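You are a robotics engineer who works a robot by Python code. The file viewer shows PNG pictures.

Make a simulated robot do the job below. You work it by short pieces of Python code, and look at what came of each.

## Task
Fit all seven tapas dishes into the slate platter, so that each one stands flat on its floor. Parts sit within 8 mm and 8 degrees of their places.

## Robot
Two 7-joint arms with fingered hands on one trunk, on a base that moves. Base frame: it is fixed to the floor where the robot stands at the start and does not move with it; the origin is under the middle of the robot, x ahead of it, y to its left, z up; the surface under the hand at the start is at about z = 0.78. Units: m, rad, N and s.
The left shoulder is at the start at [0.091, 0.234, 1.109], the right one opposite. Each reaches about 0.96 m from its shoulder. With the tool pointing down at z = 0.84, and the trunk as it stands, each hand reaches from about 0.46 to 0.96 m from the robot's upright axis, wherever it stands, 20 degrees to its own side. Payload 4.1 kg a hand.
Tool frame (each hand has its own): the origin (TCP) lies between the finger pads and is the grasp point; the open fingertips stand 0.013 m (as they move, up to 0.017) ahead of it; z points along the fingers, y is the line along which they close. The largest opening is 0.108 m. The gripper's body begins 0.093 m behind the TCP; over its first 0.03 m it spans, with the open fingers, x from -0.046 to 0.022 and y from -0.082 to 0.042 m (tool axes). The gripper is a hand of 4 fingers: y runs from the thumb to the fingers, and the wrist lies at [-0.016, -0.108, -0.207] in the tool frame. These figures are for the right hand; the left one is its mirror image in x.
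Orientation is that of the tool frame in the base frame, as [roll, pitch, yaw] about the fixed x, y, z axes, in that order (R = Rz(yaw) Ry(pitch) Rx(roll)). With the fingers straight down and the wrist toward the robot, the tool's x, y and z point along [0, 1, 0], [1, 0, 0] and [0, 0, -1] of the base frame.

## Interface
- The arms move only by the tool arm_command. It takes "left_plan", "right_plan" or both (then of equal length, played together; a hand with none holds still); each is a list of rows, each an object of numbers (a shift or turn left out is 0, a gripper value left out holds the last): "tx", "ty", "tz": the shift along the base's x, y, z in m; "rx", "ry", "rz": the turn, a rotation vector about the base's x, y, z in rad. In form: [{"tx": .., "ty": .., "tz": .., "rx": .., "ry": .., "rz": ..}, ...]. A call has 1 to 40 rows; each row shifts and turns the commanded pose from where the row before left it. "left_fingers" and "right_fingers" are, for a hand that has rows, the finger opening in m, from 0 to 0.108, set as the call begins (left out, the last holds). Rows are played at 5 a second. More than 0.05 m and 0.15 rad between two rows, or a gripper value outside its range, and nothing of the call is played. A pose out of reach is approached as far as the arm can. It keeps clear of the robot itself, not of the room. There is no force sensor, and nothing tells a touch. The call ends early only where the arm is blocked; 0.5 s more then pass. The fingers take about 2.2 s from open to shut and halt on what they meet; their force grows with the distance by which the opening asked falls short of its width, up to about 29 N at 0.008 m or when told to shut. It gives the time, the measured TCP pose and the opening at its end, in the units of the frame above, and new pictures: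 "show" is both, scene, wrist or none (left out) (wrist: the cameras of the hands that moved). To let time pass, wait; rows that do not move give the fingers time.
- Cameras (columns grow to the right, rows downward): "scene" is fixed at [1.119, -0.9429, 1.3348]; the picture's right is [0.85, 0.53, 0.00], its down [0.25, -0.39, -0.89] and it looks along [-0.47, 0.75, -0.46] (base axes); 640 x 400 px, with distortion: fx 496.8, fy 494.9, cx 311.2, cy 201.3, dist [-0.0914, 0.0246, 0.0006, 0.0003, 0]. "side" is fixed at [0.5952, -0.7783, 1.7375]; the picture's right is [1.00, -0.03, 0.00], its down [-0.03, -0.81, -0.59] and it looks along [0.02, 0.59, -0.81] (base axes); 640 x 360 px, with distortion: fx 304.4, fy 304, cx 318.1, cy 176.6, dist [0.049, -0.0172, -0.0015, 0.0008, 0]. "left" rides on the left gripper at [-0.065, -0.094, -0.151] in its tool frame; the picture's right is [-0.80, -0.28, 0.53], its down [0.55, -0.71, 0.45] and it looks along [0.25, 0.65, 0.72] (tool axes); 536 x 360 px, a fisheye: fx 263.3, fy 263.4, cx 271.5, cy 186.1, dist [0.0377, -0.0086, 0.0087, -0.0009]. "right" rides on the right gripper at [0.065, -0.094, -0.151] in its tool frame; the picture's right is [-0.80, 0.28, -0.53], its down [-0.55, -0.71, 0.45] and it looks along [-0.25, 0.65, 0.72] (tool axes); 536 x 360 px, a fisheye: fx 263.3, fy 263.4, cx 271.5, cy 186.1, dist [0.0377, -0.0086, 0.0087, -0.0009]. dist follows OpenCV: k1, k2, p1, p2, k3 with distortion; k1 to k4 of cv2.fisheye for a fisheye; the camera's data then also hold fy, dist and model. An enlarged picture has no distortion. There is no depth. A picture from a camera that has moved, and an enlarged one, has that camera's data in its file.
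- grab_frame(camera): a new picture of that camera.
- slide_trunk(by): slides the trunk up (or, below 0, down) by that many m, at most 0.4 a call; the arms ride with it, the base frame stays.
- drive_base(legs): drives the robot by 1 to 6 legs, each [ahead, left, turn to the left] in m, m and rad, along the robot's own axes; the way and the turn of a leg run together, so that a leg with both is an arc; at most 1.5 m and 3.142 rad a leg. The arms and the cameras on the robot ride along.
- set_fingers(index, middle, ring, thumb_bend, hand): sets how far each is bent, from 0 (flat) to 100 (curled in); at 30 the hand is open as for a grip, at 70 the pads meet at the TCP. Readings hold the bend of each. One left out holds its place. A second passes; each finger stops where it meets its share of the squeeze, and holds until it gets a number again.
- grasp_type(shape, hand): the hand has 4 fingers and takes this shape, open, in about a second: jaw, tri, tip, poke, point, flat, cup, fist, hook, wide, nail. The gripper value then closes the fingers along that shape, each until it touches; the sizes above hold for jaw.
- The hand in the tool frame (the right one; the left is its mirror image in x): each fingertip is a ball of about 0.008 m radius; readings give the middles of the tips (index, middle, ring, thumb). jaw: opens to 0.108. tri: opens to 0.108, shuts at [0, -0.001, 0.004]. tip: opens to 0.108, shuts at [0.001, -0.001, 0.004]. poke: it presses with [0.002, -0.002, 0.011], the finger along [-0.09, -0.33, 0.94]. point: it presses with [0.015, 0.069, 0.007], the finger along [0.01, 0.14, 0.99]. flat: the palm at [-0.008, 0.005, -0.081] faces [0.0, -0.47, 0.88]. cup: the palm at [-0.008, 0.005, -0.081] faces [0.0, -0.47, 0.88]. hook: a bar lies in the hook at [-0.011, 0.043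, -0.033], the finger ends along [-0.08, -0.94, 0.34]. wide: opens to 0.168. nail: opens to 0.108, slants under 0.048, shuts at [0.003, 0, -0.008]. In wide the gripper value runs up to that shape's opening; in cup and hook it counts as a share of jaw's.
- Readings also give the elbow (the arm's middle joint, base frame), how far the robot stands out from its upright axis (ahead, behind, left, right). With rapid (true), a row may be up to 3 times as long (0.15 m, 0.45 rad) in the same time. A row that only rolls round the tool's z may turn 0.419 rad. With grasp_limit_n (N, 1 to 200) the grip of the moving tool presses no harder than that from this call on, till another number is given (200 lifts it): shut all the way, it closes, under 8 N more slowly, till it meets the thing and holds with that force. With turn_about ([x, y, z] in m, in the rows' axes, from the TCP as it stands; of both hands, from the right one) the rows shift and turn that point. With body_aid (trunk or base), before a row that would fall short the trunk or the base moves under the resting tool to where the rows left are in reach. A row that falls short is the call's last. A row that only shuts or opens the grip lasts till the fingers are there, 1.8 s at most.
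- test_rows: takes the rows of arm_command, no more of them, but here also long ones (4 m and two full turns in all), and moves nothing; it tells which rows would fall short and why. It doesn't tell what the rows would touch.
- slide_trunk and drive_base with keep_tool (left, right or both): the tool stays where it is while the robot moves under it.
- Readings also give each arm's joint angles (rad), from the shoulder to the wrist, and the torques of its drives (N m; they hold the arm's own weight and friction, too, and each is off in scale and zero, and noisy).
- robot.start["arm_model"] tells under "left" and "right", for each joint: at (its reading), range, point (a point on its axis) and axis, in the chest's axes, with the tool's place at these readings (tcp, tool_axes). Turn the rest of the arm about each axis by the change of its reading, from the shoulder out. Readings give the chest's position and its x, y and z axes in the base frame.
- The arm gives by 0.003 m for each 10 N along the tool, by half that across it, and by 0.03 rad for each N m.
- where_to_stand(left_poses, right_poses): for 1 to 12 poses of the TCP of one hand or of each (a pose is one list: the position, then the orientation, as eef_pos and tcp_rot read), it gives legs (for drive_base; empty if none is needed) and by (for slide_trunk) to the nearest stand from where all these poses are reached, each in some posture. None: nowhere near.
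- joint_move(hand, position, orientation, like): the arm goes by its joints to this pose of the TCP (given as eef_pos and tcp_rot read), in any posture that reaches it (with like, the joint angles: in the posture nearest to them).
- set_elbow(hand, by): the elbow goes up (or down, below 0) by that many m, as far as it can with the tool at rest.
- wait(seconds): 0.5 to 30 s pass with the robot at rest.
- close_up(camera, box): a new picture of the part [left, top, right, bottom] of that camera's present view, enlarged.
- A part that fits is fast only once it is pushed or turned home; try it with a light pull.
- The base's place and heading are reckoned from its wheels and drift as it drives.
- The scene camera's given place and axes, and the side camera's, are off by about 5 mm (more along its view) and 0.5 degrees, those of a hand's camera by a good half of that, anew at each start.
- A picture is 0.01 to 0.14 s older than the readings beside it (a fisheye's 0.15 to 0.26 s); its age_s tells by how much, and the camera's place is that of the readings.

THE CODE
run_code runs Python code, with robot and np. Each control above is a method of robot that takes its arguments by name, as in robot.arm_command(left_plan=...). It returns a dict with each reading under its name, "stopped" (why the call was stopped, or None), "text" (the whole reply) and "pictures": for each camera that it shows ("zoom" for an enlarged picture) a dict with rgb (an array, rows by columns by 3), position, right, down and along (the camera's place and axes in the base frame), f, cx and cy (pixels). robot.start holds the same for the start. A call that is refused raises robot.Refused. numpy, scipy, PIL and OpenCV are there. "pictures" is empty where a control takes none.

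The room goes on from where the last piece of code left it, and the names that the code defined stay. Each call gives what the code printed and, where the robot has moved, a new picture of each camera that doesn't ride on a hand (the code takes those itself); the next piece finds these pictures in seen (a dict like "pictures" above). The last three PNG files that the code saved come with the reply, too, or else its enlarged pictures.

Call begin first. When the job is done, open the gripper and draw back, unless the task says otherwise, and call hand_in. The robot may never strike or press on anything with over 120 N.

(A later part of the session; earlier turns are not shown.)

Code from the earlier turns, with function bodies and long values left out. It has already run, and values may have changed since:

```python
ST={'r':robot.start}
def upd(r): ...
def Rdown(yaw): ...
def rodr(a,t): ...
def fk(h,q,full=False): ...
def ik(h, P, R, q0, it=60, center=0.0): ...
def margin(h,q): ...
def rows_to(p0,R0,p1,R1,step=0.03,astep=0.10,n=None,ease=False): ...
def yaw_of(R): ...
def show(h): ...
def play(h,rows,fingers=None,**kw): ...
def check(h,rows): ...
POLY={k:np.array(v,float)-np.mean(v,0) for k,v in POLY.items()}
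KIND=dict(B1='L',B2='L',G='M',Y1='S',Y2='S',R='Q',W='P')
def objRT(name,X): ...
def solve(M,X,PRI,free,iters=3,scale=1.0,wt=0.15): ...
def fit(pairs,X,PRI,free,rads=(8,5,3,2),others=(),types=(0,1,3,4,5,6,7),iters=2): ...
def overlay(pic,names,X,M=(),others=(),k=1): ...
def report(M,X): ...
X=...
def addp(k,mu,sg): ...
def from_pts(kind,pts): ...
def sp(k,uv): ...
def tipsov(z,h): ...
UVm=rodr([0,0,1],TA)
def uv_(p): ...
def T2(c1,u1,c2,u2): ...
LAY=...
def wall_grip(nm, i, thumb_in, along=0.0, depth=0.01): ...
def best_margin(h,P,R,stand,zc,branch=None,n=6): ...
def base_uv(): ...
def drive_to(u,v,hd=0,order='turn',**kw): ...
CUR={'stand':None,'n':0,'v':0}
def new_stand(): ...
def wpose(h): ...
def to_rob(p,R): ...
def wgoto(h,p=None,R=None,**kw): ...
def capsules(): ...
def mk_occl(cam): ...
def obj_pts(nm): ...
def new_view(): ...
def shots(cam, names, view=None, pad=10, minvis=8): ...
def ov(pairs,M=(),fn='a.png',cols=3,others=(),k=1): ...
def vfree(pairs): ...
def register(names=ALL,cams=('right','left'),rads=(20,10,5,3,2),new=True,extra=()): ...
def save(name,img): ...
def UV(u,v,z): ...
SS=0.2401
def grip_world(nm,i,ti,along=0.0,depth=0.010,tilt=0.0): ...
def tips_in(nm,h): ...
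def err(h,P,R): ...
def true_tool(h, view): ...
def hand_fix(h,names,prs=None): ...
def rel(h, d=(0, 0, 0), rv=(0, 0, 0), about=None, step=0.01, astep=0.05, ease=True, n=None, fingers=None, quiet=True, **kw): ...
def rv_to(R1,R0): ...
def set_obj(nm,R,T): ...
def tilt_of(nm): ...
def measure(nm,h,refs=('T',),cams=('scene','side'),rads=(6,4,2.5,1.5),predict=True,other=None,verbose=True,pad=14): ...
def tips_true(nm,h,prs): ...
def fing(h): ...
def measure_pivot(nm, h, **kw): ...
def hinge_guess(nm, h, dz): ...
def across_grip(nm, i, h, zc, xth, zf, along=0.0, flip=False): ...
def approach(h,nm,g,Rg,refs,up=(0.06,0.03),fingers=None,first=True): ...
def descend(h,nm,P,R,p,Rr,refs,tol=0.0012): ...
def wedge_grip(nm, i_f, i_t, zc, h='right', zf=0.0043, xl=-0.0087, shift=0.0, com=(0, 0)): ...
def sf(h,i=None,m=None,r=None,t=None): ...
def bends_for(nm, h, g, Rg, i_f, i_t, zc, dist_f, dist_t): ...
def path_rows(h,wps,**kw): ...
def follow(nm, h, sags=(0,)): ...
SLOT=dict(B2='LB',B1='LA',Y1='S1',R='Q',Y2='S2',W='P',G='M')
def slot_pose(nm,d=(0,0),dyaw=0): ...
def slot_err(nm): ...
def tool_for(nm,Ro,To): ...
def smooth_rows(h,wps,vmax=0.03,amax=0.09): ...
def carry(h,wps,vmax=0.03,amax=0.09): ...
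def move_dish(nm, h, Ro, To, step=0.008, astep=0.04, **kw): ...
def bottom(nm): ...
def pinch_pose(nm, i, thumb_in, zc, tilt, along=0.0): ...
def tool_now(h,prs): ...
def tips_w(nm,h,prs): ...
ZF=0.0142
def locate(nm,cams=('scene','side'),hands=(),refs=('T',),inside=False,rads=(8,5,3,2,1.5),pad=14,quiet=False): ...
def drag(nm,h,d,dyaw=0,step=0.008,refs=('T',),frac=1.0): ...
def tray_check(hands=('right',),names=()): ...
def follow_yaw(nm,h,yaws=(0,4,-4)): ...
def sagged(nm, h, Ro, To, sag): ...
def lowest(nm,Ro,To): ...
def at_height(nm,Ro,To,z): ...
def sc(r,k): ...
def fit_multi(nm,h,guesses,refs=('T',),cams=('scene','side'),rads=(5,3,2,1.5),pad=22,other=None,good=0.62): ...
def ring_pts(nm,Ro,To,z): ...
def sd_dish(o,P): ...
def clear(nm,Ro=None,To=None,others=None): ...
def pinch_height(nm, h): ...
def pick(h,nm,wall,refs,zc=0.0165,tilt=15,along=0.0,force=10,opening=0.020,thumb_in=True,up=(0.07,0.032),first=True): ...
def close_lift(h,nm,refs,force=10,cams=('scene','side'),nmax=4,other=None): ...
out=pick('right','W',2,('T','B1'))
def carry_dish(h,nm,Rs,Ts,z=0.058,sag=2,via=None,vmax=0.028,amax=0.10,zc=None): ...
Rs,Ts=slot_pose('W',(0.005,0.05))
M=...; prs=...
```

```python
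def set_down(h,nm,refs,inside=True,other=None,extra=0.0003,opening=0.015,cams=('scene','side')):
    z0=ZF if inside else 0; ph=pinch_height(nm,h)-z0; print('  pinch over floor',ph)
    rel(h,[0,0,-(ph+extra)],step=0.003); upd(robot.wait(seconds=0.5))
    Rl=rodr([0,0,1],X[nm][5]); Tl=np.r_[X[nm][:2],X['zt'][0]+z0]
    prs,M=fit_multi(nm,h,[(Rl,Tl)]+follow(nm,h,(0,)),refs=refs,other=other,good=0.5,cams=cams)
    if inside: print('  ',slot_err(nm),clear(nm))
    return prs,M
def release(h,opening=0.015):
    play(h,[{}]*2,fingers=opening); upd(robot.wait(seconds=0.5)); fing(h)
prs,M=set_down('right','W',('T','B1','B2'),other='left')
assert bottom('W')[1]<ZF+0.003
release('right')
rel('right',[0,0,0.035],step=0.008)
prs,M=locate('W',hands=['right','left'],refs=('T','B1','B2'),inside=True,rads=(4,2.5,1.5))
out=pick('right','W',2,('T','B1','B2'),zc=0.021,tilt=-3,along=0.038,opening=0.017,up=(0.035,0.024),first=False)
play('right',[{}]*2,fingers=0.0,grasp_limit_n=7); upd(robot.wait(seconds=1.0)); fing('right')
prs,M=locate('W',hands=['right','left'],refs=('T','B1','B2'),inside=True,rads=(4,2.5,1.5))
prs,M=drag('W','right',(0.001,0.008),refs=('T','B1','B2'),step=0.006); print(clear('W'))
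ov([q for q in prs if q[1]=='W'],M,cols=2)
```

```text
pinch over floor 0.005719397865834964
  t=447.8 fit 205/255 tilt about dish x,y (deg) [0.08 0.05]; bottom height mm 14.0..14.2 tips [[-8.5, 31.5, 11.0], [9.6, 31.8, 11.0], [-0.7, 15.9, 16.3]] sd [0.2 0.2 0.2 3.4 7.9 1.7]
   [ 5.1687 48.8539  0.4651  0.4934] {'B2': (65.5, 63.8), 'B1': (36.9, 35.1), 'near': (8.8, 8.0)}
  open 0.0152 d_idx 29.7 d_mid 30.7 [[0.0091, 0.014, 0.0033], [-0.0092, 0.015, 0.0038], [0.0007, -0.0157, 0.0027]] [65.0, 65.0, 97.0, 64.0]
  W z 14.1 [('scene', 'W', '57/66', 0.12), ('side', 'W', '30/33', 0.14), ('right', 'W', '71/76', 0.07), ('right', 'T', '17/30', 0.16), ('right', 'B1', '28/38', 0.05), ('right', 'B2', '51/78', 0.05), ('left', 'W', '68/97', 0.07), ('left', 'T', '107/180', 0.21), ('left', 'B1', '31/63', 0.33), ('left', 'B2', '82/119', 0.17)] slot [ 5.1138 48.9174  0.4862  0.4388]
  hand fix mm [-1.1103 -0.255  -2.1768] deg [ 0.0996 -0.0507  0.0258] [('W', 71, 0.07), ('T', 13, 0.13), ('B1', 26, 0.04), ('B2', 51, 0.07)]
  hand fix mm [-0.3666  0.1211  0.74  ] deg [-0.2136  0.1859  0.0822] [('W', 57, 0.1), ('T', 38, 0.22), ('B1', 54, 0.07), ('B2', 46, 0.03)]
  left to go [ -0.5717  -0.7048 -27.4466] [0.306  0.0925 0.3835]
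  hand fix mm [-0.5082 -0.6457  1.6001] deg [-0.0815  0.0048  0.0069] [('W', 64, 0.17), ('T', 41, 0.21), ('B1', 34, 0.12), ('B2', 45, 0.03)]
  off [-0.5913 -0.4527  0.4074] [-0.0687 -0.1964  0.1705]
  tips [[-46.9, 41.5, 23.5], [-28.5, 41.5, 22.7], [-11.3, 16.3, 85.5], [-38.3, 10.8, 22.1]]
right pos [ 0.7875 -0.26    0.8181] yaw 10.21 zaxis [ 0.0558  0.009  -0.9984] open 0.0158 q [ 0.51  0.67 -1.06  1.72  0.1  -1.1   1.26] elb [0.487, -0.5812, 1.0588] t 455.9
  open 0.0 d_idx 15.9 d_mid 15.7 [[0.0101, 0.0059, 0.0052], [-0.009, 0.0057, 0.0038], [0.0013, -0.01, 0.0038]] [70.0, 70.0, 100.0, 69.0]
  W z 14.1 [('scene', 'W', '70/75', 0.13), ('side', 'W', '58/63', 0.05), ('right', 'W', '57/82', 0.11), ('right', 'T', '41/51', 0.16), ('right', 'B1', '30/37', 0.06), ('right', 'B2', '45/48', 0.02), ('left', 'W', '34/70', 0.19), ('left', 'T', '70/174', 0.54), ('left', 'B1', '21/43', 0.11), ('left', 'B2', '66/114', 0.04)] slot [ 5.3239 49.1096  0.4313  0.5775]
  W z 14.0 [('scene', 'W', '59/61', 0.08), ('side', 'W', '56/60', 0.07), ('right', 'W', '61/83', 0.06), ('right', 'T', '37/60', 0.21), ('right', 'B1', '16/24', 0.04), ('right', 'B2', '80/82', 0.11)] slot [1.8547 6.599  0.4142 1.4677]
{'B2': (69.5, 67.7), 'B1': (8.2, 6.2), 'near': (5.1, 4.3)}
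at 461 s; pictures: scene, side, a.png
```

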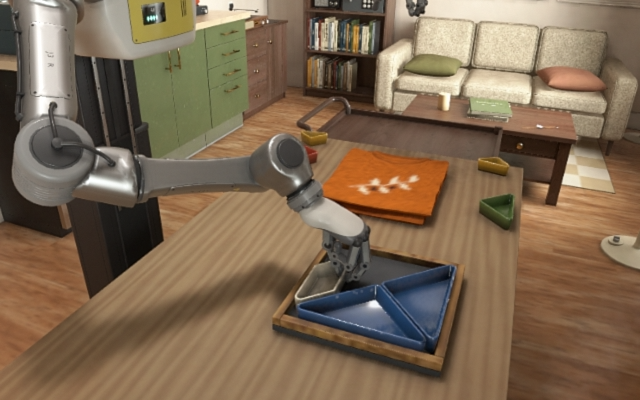

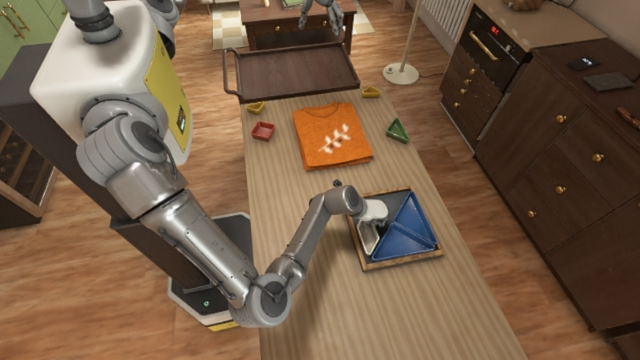

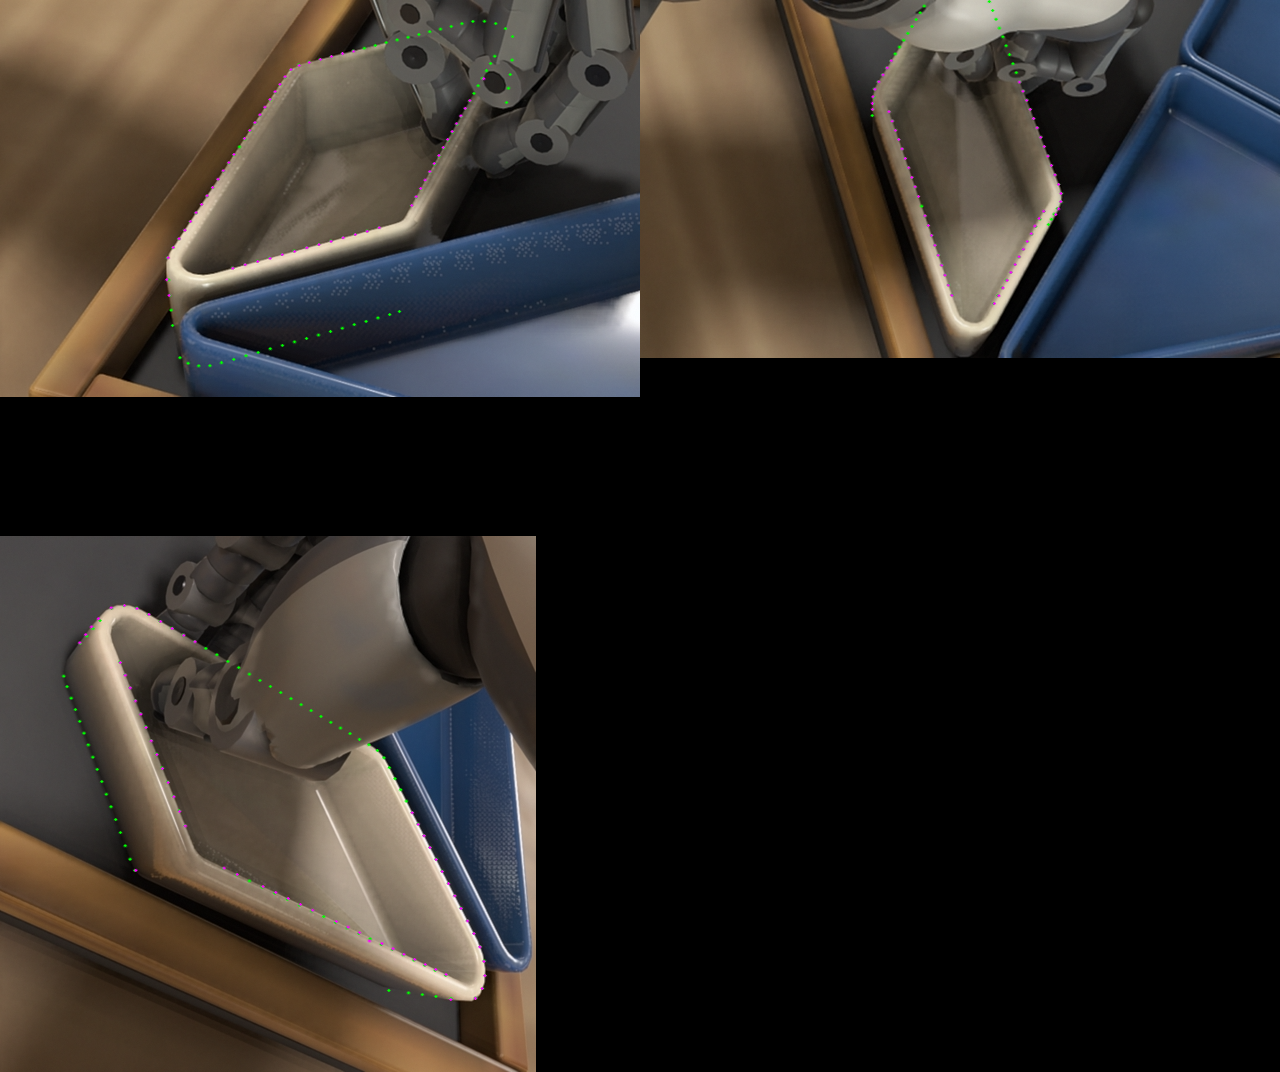

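```python
prs,M=drag('W','right',(-0.002,-0.002),refs=('T','B1','B2'),step=0.003); print(clear('W'))
e=slot_err('W')
if np.hypot(e[0]+2,e[1]+2.5)>1.3 or abs(e[3])>1.2:
    prs,M=drag('W','right',(-0.002,-0.0025),refs=('T','B1','B2'),step=0.003); print(clear('W'))
release('right',0.016)
rel('right',[0,0,0.08],step=0.012)
PLACED=['B2','B1','W']
wgoto('right',UV(0.60,-0.52,1.0),Rdown(15))
prs,M=tray_check(('right','left'),PLACED)
for n in PLACED: print(n,clear(n))
ov([q for q in prs if q[1]!='T' and q[0]['cam'] in('right','side')],M,cols=3)
```

```text
W z 14.2 [('scene', 'W', '57/60', 0.1), ('side', 'W', '50/62', 0.06), ('right', 'W', '63/82', 0.05), ('right', 'T', '38/60', 0.27), ('right', 'B1', '14/21', 0.11), ('right', 'B2', '79/89', 0.14)] slot [-0.5478 -1.0761  0.5177  0.4449]
{'B2': (71.6, 69.8), 'B1': (5.3, 3.4), 'near': (3.1, 2.3), 'right': (21.4, 19.4)}
  W z 14.0 [('scene', 'W', '57/61', 0.12), ('side', 'W', '58/59', 0.05), ('right', 'W', '58/80', 0.08), ('right', 'T', '26/45', 0.26), ('right', 'B1', '17/17', 0.19), ('right', 'B2', '78/92', 0.09)] slot [-1.4872 -2.6307  0.3962  0.2828]
{'B2': (72.5, 70.7), 'B1': (5.0, 3.1), 'near': (2.3, 1.4), 'right': (19.9, 17.9)}
  open 0.0143 d_idx 32.4 d_mid 33.4 [[0.0094, 0.0153, 0.0054], [-0.0104, 0.0163, 0.0047], [0.0001, -0.0171, 0.0031]] [64.0, 64.0, 95.0, 64.0]
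right pos [ 0.6825 -0.415   1.0005] yaw 14.45 zaxis [ 0.0043 -0.0061 -1.    ] open 0.0143 q [ 0.34  1.33 -0.8   2.44  0.46 -1.17  1.22] elb [0.4125, -0.7553, 1.226] t 469.8
platter moved mm,mrad [ 0.1104 -0.114   1.4312]
  B2 [ 1.7014 -1.546   0.2209 -0.1282] [('scene', '102/156', 0.3), ('side', '88/117', 0.11), ('right', '103/131', 0.1), ('left', '87/120', 0.16)]
  B1 [ 1.6154 -1.5785  0.5036 -0.8025] [('scene', '73/82', 0.21), ('side', '58/80', 0.21), ('right', '32/52', 0.13), ('left', '52/130', 0.57)]
  W [-1.5812 -2.5212  0.4119  0.1213] [('scene', '78/83', 0.05), ('side', '39/53', 0.16), ('right', '79/88', 0.05), ('left', '78/104', 0.06)]
B2 {'B1': (3.9, 2.1), 'W': (73.3, 70.8), 'far': (2.0, 1.1), 'left': (24.2, 22.2), 'right': (21.0, 19.0)}
B1 {'B2': (3.9, 2.1), 'W': (4.7, 2.8), 'far': (21.4, 19.4), 'near': (23.9, 21.8), 'right': (1.1, 0.2)}
W {'B2': (72.4, 70.6), 'B1': (4.7, 2.8), 'near': (2.2, 1.4), 'right': (20.1, 18.0)}
at 470 s; pictures: scene, side, a.png
```

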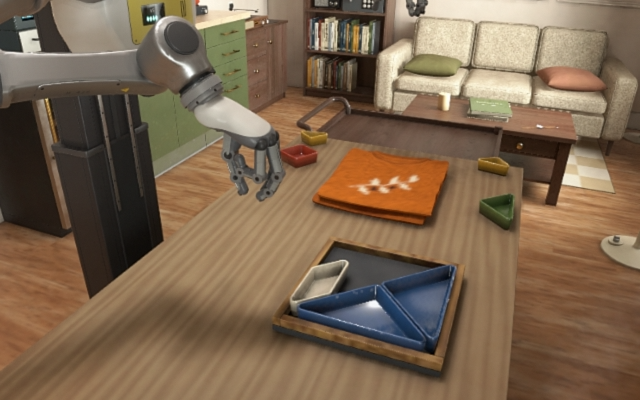

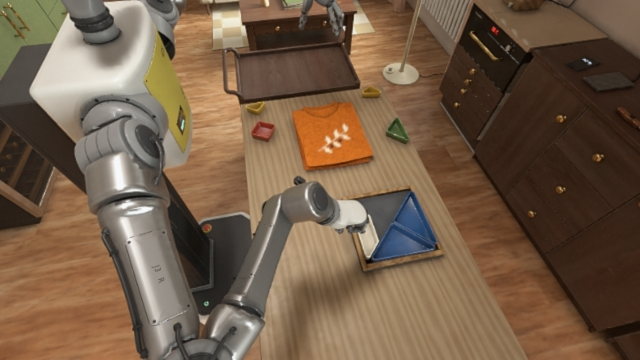

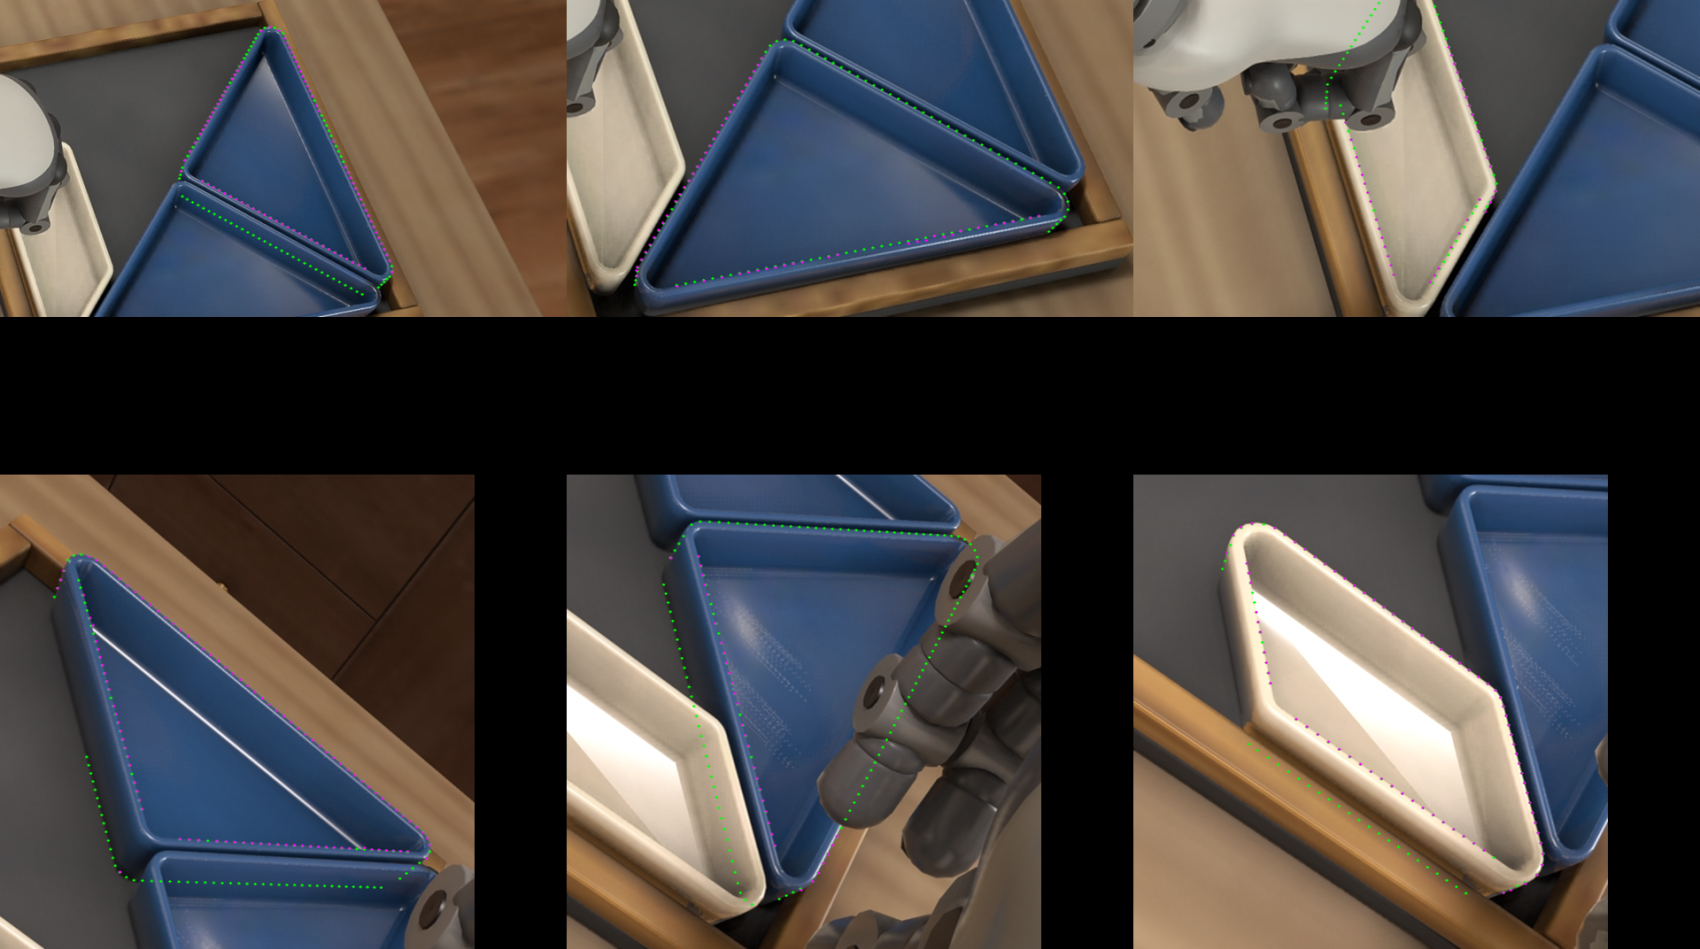

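```python
def gp(nm,wall,tilt=15,place=False,zc=0.0165):
    g,Rg=pinch_pose(nm,wall,True,zc,tilt); Ro,To=(slot_pose(nm) if place else objRT(nm,X))
    if place and nm=='R': Ro=Ro@rodr([0,0,1],np.radians(QROT))
    return Ro@g+To,Ro@Rg
def ikm(h,PR,stand,zc,q0):
    u,v,hd=stand; Rs=rodr([0,0,1],np.radians(10+hd)); ps=UVm@np.array([u,v,0])+[0,0,zc]
    q,e=ik(h,Rs.T@(PR[0]-ps),Rs.T@PR[1],q0,90,0.05); el=Rs@fk(h,q,True)[2][3]+ps
    return '%s m%.2f %s el%s'%('ok ' if e<1e-3 else 'NO ',margin(h,q).min(),np.round(q,1),np.round(uv_(el),2))
qR=[0.7,1.0,-0.9,1.8,0.9,-1.0,0.3]; qL=qR
QROT=0
for w in range(4): print('R wall',w,round(yaw_of(gp('R',w)[1])-10),'slot wall',round(yaw_of(gp('R',w,place=True)[1])-10))
for st in [(0.16,-0.10,-25),(0.16,-0.2,-30)]:
    for zc in [1.15,1.25]:
        print('G left',st,zc,ikm('left',gp('G',0),st,zc,qL),'|',ikm('left',gp('G',0,place=True),st,zc,qL))
for st in [(0.16,0.05,35),(0.16,0.0,25),(0.16,0.05,20)]:
    for zc in [1.15,1.25]:
        print('Y2',st,zc,ikm('right',gp('Y2',2),st,zc,qR),'|',ikm('right',gp('Y2',2,place=True),st,zc,qR))
for st in [(0.05,0.0,35),(0.08,-0.12,35),(0.08,-0.2,30),(0.1,-0.25,40)]:
    for zc in [1.2,1.3]:
        print('Y1',st,zc,ikm('right',gp('Y1',0,5),st,zc,qR),'|',ikm('right',gp('Y1',0,5,place=True),st,zc,qR))
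        print(' R',st,zc,ikm('right',gp('R',2),st,zc,qR),'|',ikm('right',(UV(0.82,-0.353,0.813),Rdown(55)@rodr([1,0,0],0.28)),st,zc,qR))
```

```text
R wall 0 -120 slot wall 135
R wall 1 -30 slot wall -135
R wall 2 60 slot wall -45
R wall 3 150 slot wall 45
G left (0.16, -0.1, -25) 1.15 ok  m0.85 [ 1.   1.  -1.1  1.4  1.1 -1.2  1.1] el[0.69 0.21 1.08] | ok  m0.81 [ 1.3  0.6 -1.5  1.7  1.  -1.2  1.2] el[0.71 0.   1.1 ]
G left (0.16, -0.1, -25) 1.25 ok  m0.95 [ 0.9  0.9 -1.   1.2  0.9 -1.1  1. ] el[0.68 0.18 1.11] | ok  m0.85 [ 1.1  0.4 -1.4  1.5  0.8 -1.1  1.1] el[0.68 0.   1.11]
G left (0.16, -0.2, -30) 1.15 ok  m0.92 [ 0.7  1.3 -0.9  1.5  1.1 -1.1  1. ] el[0.67 0.17 1.09] | ok  m0.46 [ 1.2  0.9 -1.4  2.   0.9 -1.2  1.2] el[0.73 0.   1.1 ]
G left (0.16, -0.2, -30) 1.25 ok  m1.02 [ 0.6  1.1 -0.9  1.3  1.  -1.   0.9] el[0.66 0.15 1.12] | ok  m0.63 [ 0.9  0.8 -1.4  1.9  0.7 -1.2  1.2] el[0.7  0.   1.11]
Y2 (0.16, 0.05, 35) 1.15 ok  m0.69 [ 1.2  0.7 -1.1  1.   1.7 -1.3 -1.1] el[ 0.73 -0.02  1.08] | ok  m0.49 [ 0.1  2.1 -1.5  1.7  0.5  0.5  1. ] el[ 0.55 -0.39  1.31]
Y2 (0.16, 0.05, 35) 1.25 ok  m0.57 [ 1.1  0.5 -0.9  0.6  1.6 -1.3 -1.4] el[0.7  0.04 1.13] | ok  m0.71 [-0.1  1.9 -1.3  1.6  0.6  0.4  0.9] el[ 0.57 -0.41  1.33]
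Y2 (0.16, 0.0, 25) 1.15 NO  m0.24 [ 1.4  0.1 -1.   0.3  1.6 -1.4 -1.4] el[0.65 0.04 1.1 ] | ok  m0.61 [ 0.3  1.9 -1.   1.9  2.  -0.5 -0.4] el[ 0.49 -0.51  1.27]
Y2 (0.16, 0.0, 25) 1.25 NO  m0.18 [ 1.3  0.1 -1.1  0.2  1.6 -1.3 -1.5] el[0.63 0.05 1.15] | ok  m0.73 [-0.   1.7 -0.7  1.8  1.7 -0.4 -0.3] el[ 0.5  -0.53  1.28]
Y2 (0.16, 0.05, 20) 1.15 NO  m0.26 [ 1.4  0.1 -1.   0.3  1.6 -1.4 -1.4] el[0.64 0.06 1.1 ] | ok  m0.75 [ 0.   1.8 -0.6  1.8  2.  -0.6 -0.5] el[ 0.46 -0.49  1.23]
Y2 (0.16, 0.05, 20) 1.25 NO  m0.27 [ 1.3  0.1 -1.1  0.3  1.6 -1.3 -1.5] el[0.63 0.05 1.15] | ok  m0.87 [-0.1  1.5 -0.5  1.6  1.7 -0.7 -0.5] el[ 0.45 -0.5   1.22]
Y1 (0.05, 0.0, 35) 1.2 ok  m0.28 [ 0.9  0.7 -1.5  2.2  0.6 -1.1  0.8] el[ 0.59 -0.12  1.03] | ok  m0.62 [ 0.3  1.3 -0.3  1.   1.9 -1.4 -1.5] el[ 0.53 -0.39  1.11]
 R (0.05, 0.0, 35) 1.2 ok  m0.04 [ 0.9  0.9 -1.6  2.5  0.4 -1.4  1.4] el[ 0.6  -0.21  1.07] | ok  m1.09 [-0.   1.5 -0.3  1.4  1.7 -0.9 -0.4] el[ 0.48 -0.45  1.15]
Y1 (0.05, 0.0, 35) 1.3 ok  m0.51 [ 0.7  0.6 -1.4  2.   0.4 -1.   0.6] el[ 0.54 -0.14  1.05] | ok  m0.46 [ 0.5  1.  -0.2  0.5  1.6 -1.4 -1.8] el[ 0.56 -0.31  1.15]
 R (0.05, 0.0, 35) 1.3 ok  m0.28 [ 0.5  0.8 -1.4  2.2  0.3 -1.3  1.2] el[ 0.54 -0.24  1.07] | ok  m1.16 [ 0.1  1.3 -0.4  1.2  1.6 -0.9 -0.5] el[ 0.49 -0.43  1.18]
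Y1 (0.08, -0.12, 35) 1.2 ok  m0.59 [ 1.1  0.4 -1.5  1.9  0.7 -1.   0.8] el[ 0.6  -0.12  1.04] | ok  m0.84 [ 0.2  1.3 -0.3  1.4  1.8 -1.2 -1.1] el[ 0.55 -0.52  1.1 ]
 R (0.08, -0.12, 35) 1.2 ok  m0.27 [ 1.1  0.6 -1.7  2.2  0.6 -1.4  1.6] el[ 0.64 -0.18  1.09] | ok  m0.77 [ 0.1  1.5 -0.6  1.7  1.4 -0.8  0.1] el[ 0.53 -0.56  1.18]
Y1 (0.08, -0.12, 35) 1.3 ok  m0.71 [ 0.9  0.3 -1.5  1.7  0.5 -1.   0.6] el[ 0.55 -0.14  1.06] | ok  m0.88 [ 0.3  1.1 -0.4  1.2  1.7 -1.1 -1.3] el[ 0.55 -0.49  1.14]
 R (0.08, -0.12, 35) 1.3 ok  m0.50 [ 0.8  0.5 -1.5  2.   0.4 -1.3  1.3] el[ 0.58 -0.23  1.07] | ok  m0.94 [ 0.2  1.4 -0.7  1.6  1.3 -0.7  0.1] el[ 0.54 -0.54  1.21]
Y1 (0.08, -0.2, 30) 1.2 ok  m0.53 [ 1.2  0.1 -1.5  1.6  0.8 -0.9  0.7] el[ 0.55 -0.14  1.07] | ok  m0.90 [ 0.6  1.2 -0.6  1.4  1.7 -1.1 -0.9] el[ 0.57 -0.58  1.1 ]
 R (0.08, -0.2, 30) 1.2 ok  m0.56 [ 1.2  0.4 -1.6  2.   0.7 -1.3  1.5] el[ 0.6  -0.21  1.09] | ok  m0.76 [ 0.5  1.4 -0.8  1.8  1.3 -0.9  0.3] el[ 0.55 -0.62  1.14]
Y1 (0.08, -0.2, 30) 1.3 ok  m0.43 [ 1.   0.  -1.5  1.3  0.7 -0.8  0.5] el[ 0.5  -0.15  1.09] | ok  m0.95 [ 0.5  1.  -0.6  1.2  1.7 -1.1 -1.1] el[ 0.56 -0.54  1.14]
 R (0.08, -0.2, 30) 1.3 ok  m0.69 [ 0.9  0.3 -1.6  1.7  0.5 -1.3  1.3] el[ 0.55 -0.24  1.08] | ok  m0.94 [ 0.5  1.2 -0.9  1.6  1.1 -0.8  0.2] el[ 0.55 -0.59  1.17]
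Y1 (0.1, -0.25, 40) 1.2 ok  m0.60 [ 1.2  0.2 -1.5  1.5  0.8 -0.9  0.8] el[ 0.57 -0.13  1.07] | ok  m0.88 [ 0.2  1.3 -0.4  1.6  1.7 -1.  -0.8] el[ 0.6  -0.62  1.11]
 R (0.1, -0.25, 40) 1.2 ok  m0.56 [ 1.2  0.4 -1.6  2.   0.7 -1.3  1.6] el[ 0.63 -0.19  1.1 ] | ok  m0.60 [ 0.2  1.5 -0.7  1.9  1.2 -0.8  0.5] el[ 0.59 -0.64  1.17]
Y1 (0.1, -0.25, 40) 1.3 ok  m0.50 [ 1.   0.1 -1.5  1.3  0.7 -0.8  0.6] el[ 0.53 -0.14  1.09] | ok  m1.06 [ 0.2  1.2 -0.5  1.5  1.7 -0.9 -0.9] el[ 0.6  -0.59  1.15]
 R (0.1, -0.25, 40) 1.3 ok  m0.73 [ 0.9  0.3 -1.5  1.7  0.5 -1.3  1.4] el[ 0.59 -0.22  1.09] | ok  m0.77 [ 0.2  1.3 -0.8  1.7  1.  -0.7  0.5] el[ 0.6  -0.62  1.21]
at 470 s; pictures: none, as the robot has not moved
```

```python
import inspect
print(base_uv()); show('left'); show('right')
print(PLACED)
r=robot.grab_frame(camera='side')
```

```text
[ 0.1015 -0.217  -0.2024]
left pos [0.631  0.1986 1.2108] yaw -14.48 zaxis [-0.0049 -0.0008 -1.    ] open 0.1078 q [ 0.91  1.56 -0.68  2.34  1.37 -1.1   0.69] elb [0.2448, 0.4267, 1.3726] t 469.8
right pos [ 0.6825 -0.415   1.0005] yaw 14.45 zaxis [ 0.0043 -0.0061 -1.    ] open 0.0143 q [ 0.34  1.33 -0.8   2.44  0.46 -1.17  1.22] elb [0.4125, -0.7553, 1.226] t 469.8
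['B2', 'B1', 'W']
at 470 s; pictures: none, as the robot has not moved
```

```python
r=robot.grab_frame(camera='side'); a=r['pictures']['side']['rgb']
r=robot.grab_frame(camera='scene'); b=r['pictures']['scene']['rgb']
import cv2
save('a.png',cv2.resize(a,None,fx=2,fy=2,interpolation=cv2.INTER_CUBIC)); save('b.png',cv2.resize(b,None,fx=2,fy=2,interpolation=cv2.INTER_CUBIC))
for nm in ['G','Y2','R','Y1']:
    print(nm, uv_([*X[nm][:2],0])[:2], np.degrees(X[nm][5])-10, KIND[nm], SLOT[nm], POLY[KIND[nm]])
    Rs,Ts=slot_pose(nm); print('  slot',uv_(Ts), np.degrees(np.arctan2(Rs[1,0],Rs[0,0]))-10)
print(SS, LAY)
print([k for k in ST['r'].keys()])
print(ST['r']['left_joints'] if 'left_joints' in ST['r'] else None)
```

```text
G [ 0.9746 -0.0252] 89.79990133439529 M M [[-1.4142 -0.4714]
 [ 1.4142 -0.4714]
 [ 0.      0.9428]]
  slot [ 0.7104 -0.3628  0.7932] 44.85902786752075
Y2 [0.9407 0.2403] -11.937265894576601 S S2 [[-1.     -0.3333]
 [ 1.     -0.3333]
 [ 0.      0.6667]]
  slot [ 0.7502 -0.443   0.7932] -90.14097213247923
R [0.4128 0.0904] -30.15061313100787 Q Q [[-0.7071 -0.7071]
 [ 0.7071 -0.7071]
 [ 0.7071  0.7071]
 [-0.7071  0.7071]]
  slot [ 0.7904 -0.383   0.7932] -135.14097213247925
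Y1 [0.3946 0.2454] -172.76977919741321 S S1 [[-1.     -0.3333]
 [ 1.     -0.3333]
 [ 0.      0.6667]]
  slot [ 0.8505 -0.3432  0.7932] -180.14097213247928
0.2401 {'LA': ([(4, 0), (2, 2), (4, 4)], 90), 'LB': ([(0, 4), (2, 2), (4, 4)], 180), 'S1': ([(0, 4), (1, 3), (0, 2)], 270), 'Q': ([(2, 2), (1, 3), (0, 2), (1, 1)], -45), 'S2': ([(2, 2), (1, 1), (3, 1)], 0), 'P': ([(4, 0), (3, 1), (1, 1), (2, 0)], 0), 'M': ([(2, 0), (0, 2), (0, 0)], 135)}
['stopped', 'text', 'clock', 'left_eef_pos', 'left_tcp_rot', 'left_opening', 'left_shape', 'left_bend', 'left_fingertips', 'left_joint angles', 'left_joint torques', 'left_elbow', 'right_eef_pos', 'right_tcp_rot', 'right_opening', 'right_shape', 'right_bend', 'right_fingertips', 'right_joint angles', 'right_joint torques', 'right_elbow', "right joints allow a turn about the tool's z of", 'trunk travel left (down, up)', 'robot x, y, heading', 'stands out', 'chest position', 'chest axes', 'pictures']
None
at 470 s; pictures: a.png, b.png
```

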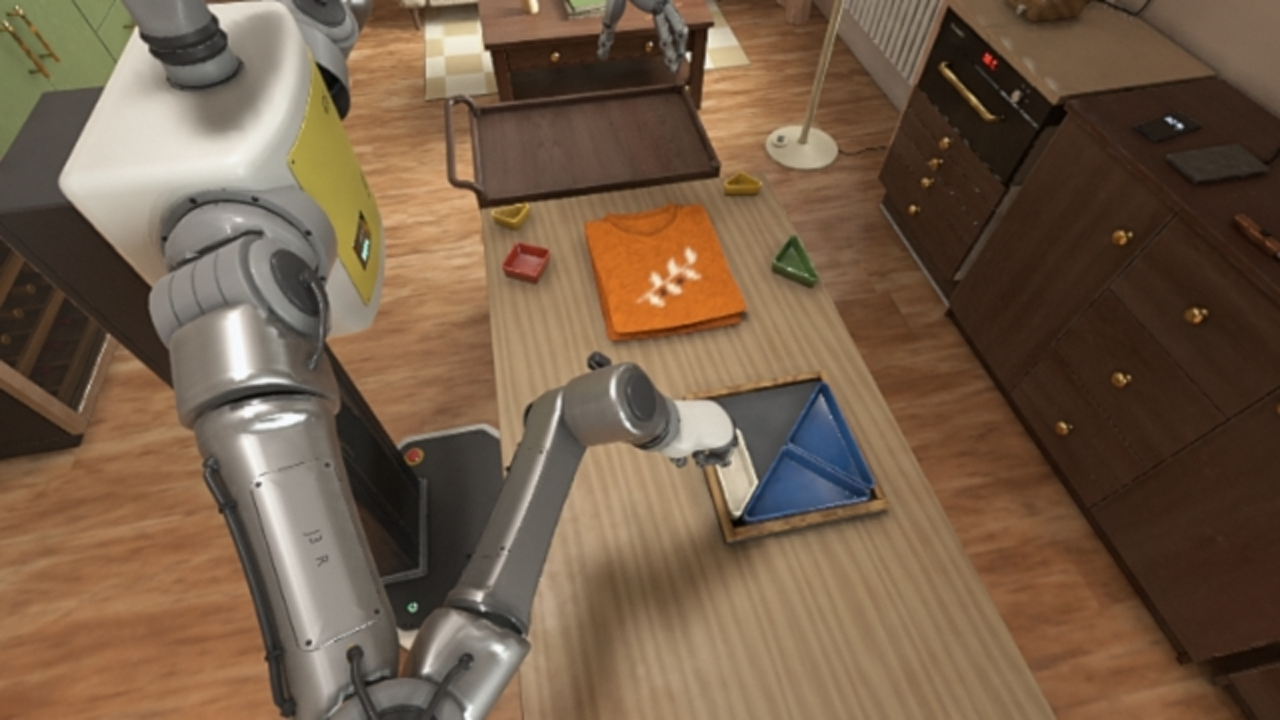

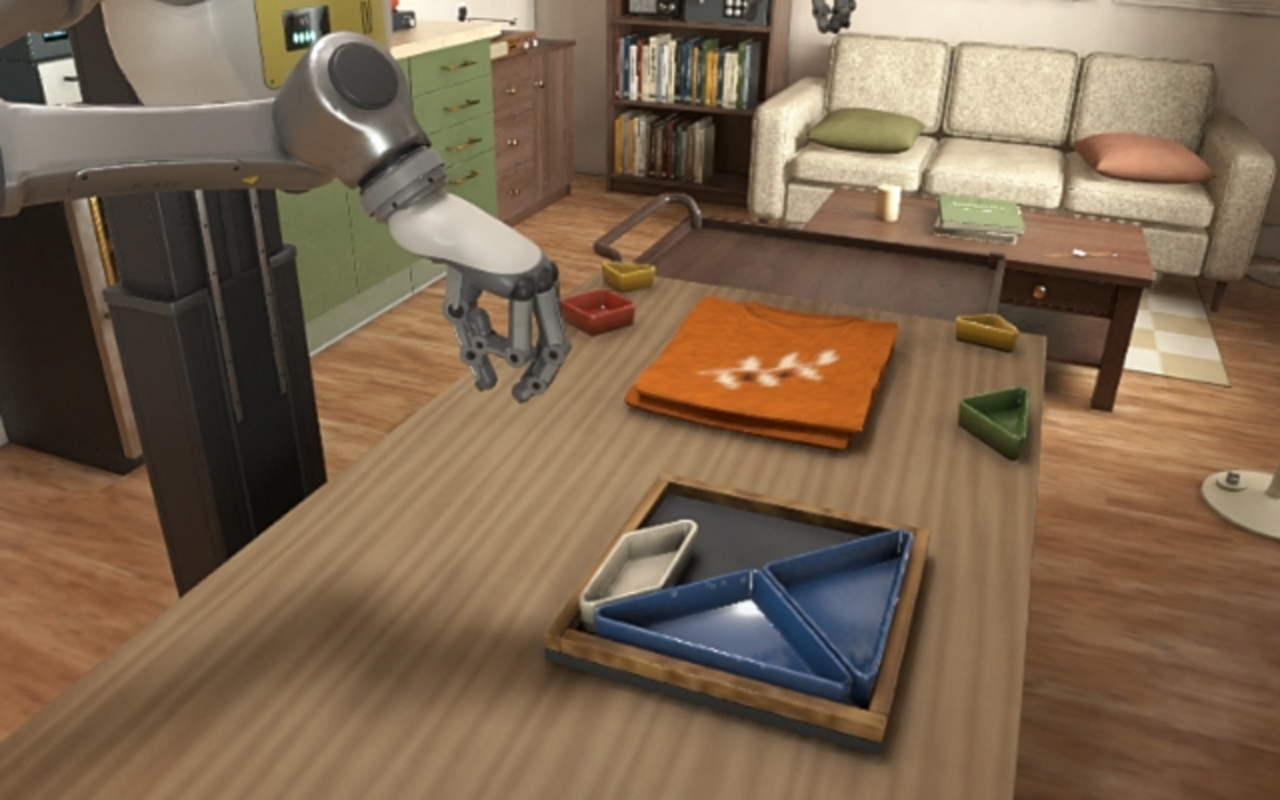

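```python
qL=np.array(ST['r']['left_joint angles']); print(qL, ST['r']['chest position'], ST['r']['trunk travel left (down, up)'])
for stand in [(0.16,-0.2,-30),(0.16,-0.15,-28),(0.16,-0.10,-25)]:
    for zc in (1.18,1.25):
        P,R=gp('G',0); P2,R2=gp('G',0,place=True)
        print(stand,zc,'pick',ikm('left',(P,R),stand,zc,qL),'| place',ikm('left',(P2,R2),stand,zc,qL))
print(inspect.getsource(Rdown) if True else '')
```

```text
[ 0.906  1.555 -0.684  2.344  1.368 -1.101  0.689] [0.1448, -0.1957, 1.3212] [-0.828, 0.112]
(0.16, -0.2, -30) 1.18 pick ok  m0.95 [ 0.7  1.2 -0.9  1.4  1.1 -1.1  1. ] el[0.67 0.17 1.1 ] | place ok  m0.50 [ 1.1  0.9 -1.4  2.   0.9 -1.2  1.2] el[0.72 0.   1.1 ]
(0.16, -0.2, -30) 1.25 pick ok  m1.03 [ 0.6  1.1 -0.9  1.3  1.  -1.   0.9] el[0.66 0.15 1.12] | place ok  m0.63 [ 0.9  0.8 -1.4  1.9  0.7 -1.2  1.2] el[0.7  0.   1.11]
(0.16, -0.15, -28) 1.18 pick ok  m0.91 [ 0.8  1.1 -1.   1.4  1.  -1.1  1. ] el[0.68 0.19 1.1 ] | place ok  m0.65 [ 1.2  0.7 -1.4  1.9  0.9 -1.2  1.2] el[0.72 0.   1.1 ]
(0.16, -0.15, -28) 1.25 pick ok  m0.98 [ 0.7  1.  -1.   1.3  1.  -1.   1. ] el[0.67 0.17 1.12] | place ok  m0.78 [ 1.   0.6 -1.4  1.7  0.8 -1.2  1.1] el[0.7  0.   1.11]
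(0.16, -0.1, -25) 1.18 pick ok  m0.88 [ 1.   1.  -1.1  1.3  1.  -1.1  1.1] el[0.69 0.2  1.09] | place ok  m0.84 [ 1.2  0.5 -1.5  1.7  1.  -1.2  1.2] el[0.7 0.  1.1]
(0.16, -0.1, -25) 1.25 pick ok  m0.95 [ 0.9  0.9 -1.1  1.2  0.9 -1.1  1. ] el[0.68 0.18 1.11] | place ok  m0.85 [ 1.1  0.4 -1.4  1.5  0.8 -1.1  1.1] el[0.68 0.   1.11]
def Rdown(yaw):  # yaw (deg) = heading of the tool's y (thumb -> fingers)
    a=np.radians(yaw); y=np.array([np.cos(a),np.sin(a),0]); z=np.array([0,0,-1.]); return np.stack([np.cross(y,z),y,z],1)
at 470 s; pictures: none, as the robot has not moved
```

```python
rel('right',[0,0,0.17],step=0.03); show('right')
upd(robot.grasp_type(shape='tri',hand='left'))
upd(robot.slide_trunk(by=-0.07))
drive_to(0.10,-0.15,0)
drive_to(0.10,-0.15,-28)
print(ST['r']['stands out'])
show('left'); show('right')
```

```text
right pos [ 0.6815 -0.4132  1.0967] yaw 14.68 zaxis [ 0.003   0.0028 -1.    ] open 0.0143 q [ 0.3   0.58 -0.03  2.52  0.59 -2.    0.55] elb [0.4314, -0.5894, 1.0252] t 471.8
base [ 0.1018 -0.1501  0.0841]
base [  0.1013  -0.1528 -28.6784]
[0.634, 0.289, 0.671, 0.511]
left pos [ 0.7461 -0.0223  1.141 ] yaw -43.48 zaxis [-0.0025 -0.0004 -1.    ] open 0.1053 q [ 0.9   1.56 -0.68  2.35  1.37 -1.1   0.69] elb [0.5198, 0.3663, 1.303] t 477.7
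right pos [ 0.4961 -0.5851  1.0269] yaw -14.37 zaxis [ 0.0013 -0.0014 -1.    ] open 0.0143 q [ 0.31  0.57 -0.02  2.52  0.58 -2.01  0.54] elb [0.195, -0.615, 0.9549] t 477.7
at 478 s; pictures: scene, side
```

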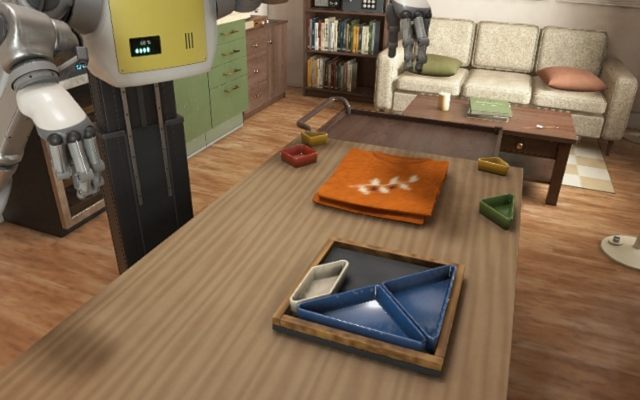

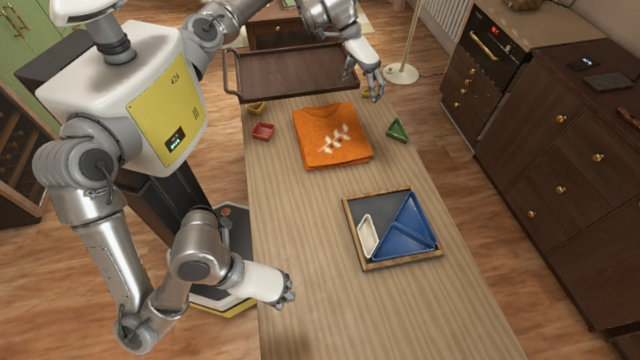

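```python
upd(robot.set_elbow(hand='right',by=0.15)); show('right')
drive_to(0.158,-0.15,-28.7)
show('left'); show('right')
prs,M=register()
ov(prs,M,cols=4)
```

```text
right pos [ 0.4964 -0.5853  1.0267] yaw -14.37 zaxis [ 0.0013 -0.0014 -1.    ] open 0.0143 q [ 0.31  0.57 -0.02  2.52  0.58 -2.01  0.54] elb [0.195, -0.615, 0.9549] t 478.1
base [  0.1595  -0.1469 -28.8503]
left pos [ 0.7999 -0.0099  1.1421] yaw -43.48 zaxis [-0.0025 -0.0004 -1.    ] open 0.1053 q [ 0.9   1.56 -0.68  2.35  1.37 -1.1   0.69] elb [0.5742, 0.3777, 1.3043] t 479.8
right pos [ 0.5491 -0.5738  1.0273] yaw -14.48 zaxis [ 0.0032 -0.0019 -1.    ] open 0.0143 q [ 0.31  0.57 -0.02  2.52  0.58 -2.01  0.54] elb [0.2476, -0.6023, 0.9561] t 479.8
st2 [ 4.3636 13.0789 -2.1457 -1.054   2.178  10.8922] [0.487  0.4712 0.4023 1.0997 1.0456 1.111 ]
right w172 T n=78/119 med|r|=0.56mm in=0.76
right w172 B1 n=72/77 med|r|=0.16mm in=1.00
right w172 B2 n=105/117 med|r|=0.18mm in=0.97
right w172 W n=83/87 med|r|=0.10mm in=0.99
left w173 T n=77/90 med|r|=0.13mm in=1.00
left w173 B1 n=77/133 med|r|=0.28mm in=0.94
left w173 B2 n=79/118 med|r|=0.15mm in=0.91
left w173 W n=85/106 med|r|=0.13mm in=1.00
at 480 s; pictures: scene, side, a.png
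```

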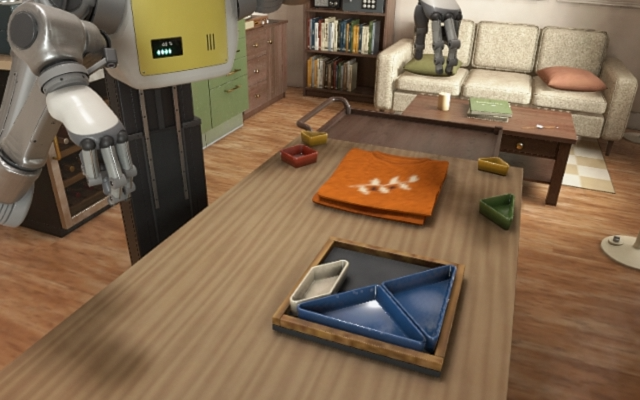

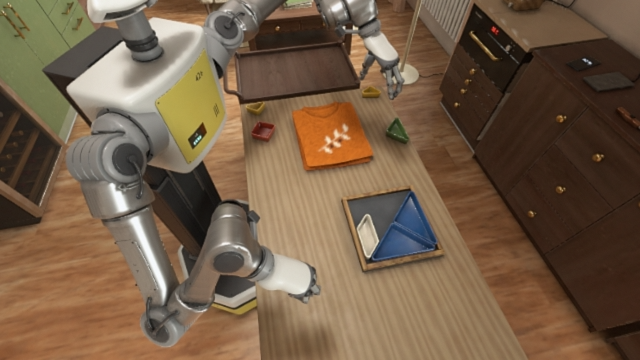

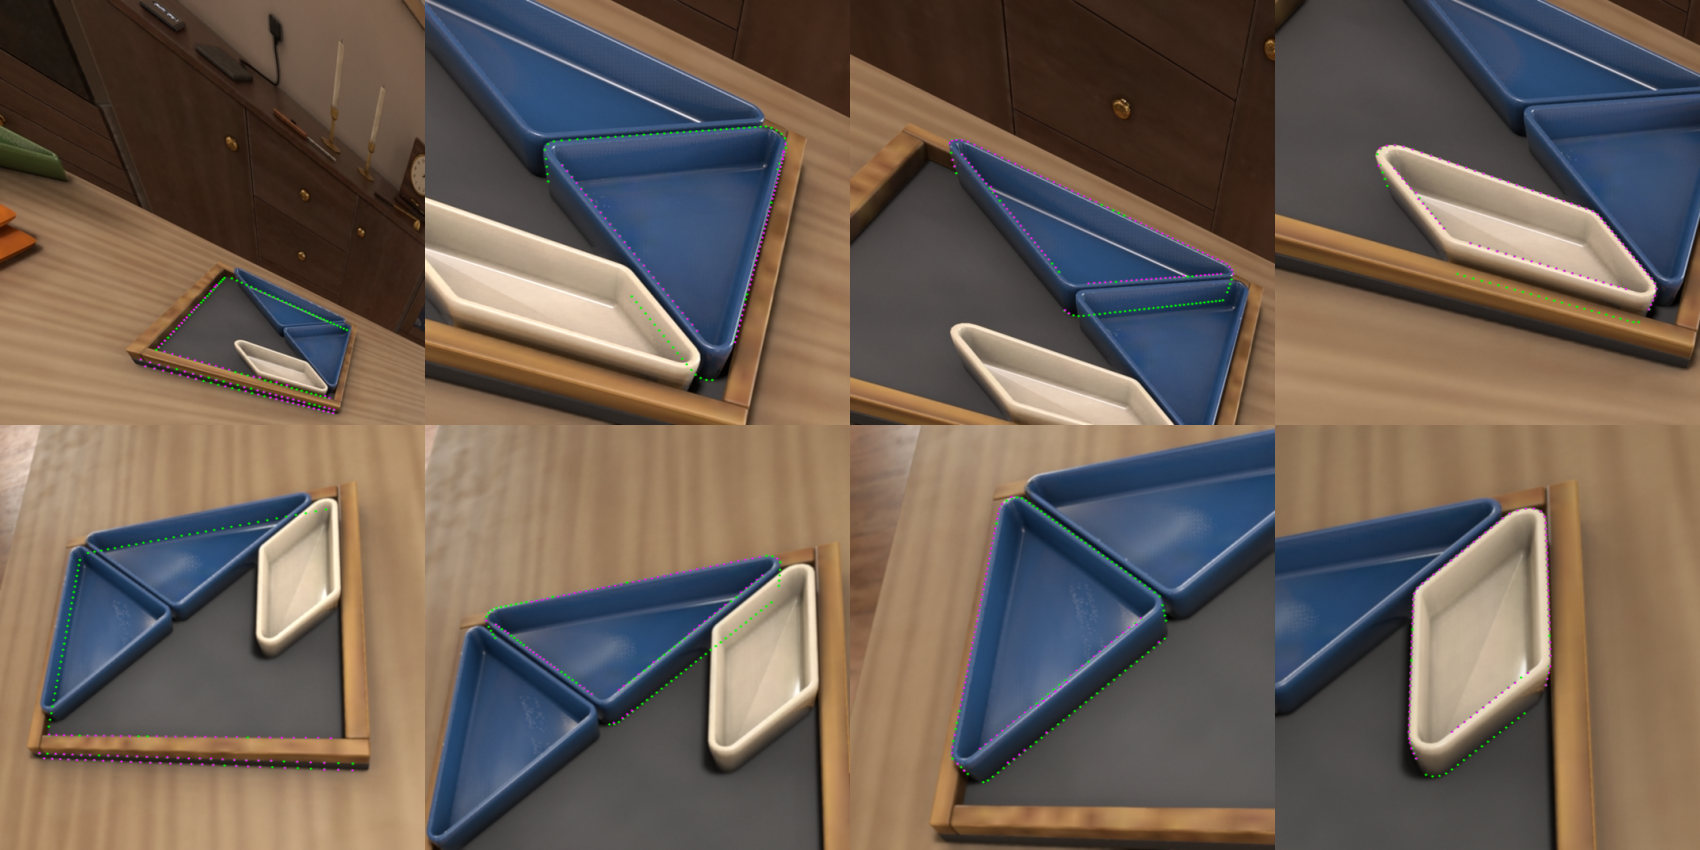

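```python
g,Rg=pinch_pose('G',0,True,0.0165,15,0.005); Ro,To=objRT('G',X); P,R=Ro@g+To,Ro@Rg
print(uv_(P))
wgoto('left',P+[0,0,0.10],R,fingers=0.020)
old=X['G'].copy()
prs=shots('left',['G','Y2']); 
prs2,M=locate('G',hands=['left'],refs=('Y2',))
print((X['G']-old)*1000)
ov(prs2,M,cols=4); save('b.png',CUR['g_left']['rgb'])
```

```text
[ 1.0007 -0.0203  0.7992]
left pos [0.9938 0.1364 0.9006] yaw 9.08 zaxis [-0.2514 -0.035  -0.9672] open 0.0204 q [ 0.79  1.16 -0.93  1.48  1.03 -1.18  1.02] elb [0.6348, 0.3085, 1.1725] t 483.5
  G z -0.1 [('scene', 'G', '98/117', 0.1), ('side', 'G', '82/117', 0.19), ('left', 'G', '62/79', 0.1), ('left', 'Y2', '35/57', 0.07)] slot (array([ 0.9745, -0.0251]), np.float64(89.96284692927321))
[-0.1086  0.0729 -0.0867  0.      0.      2.8439]
at 484 s; pictures: scene, side, a.png, b.png
```

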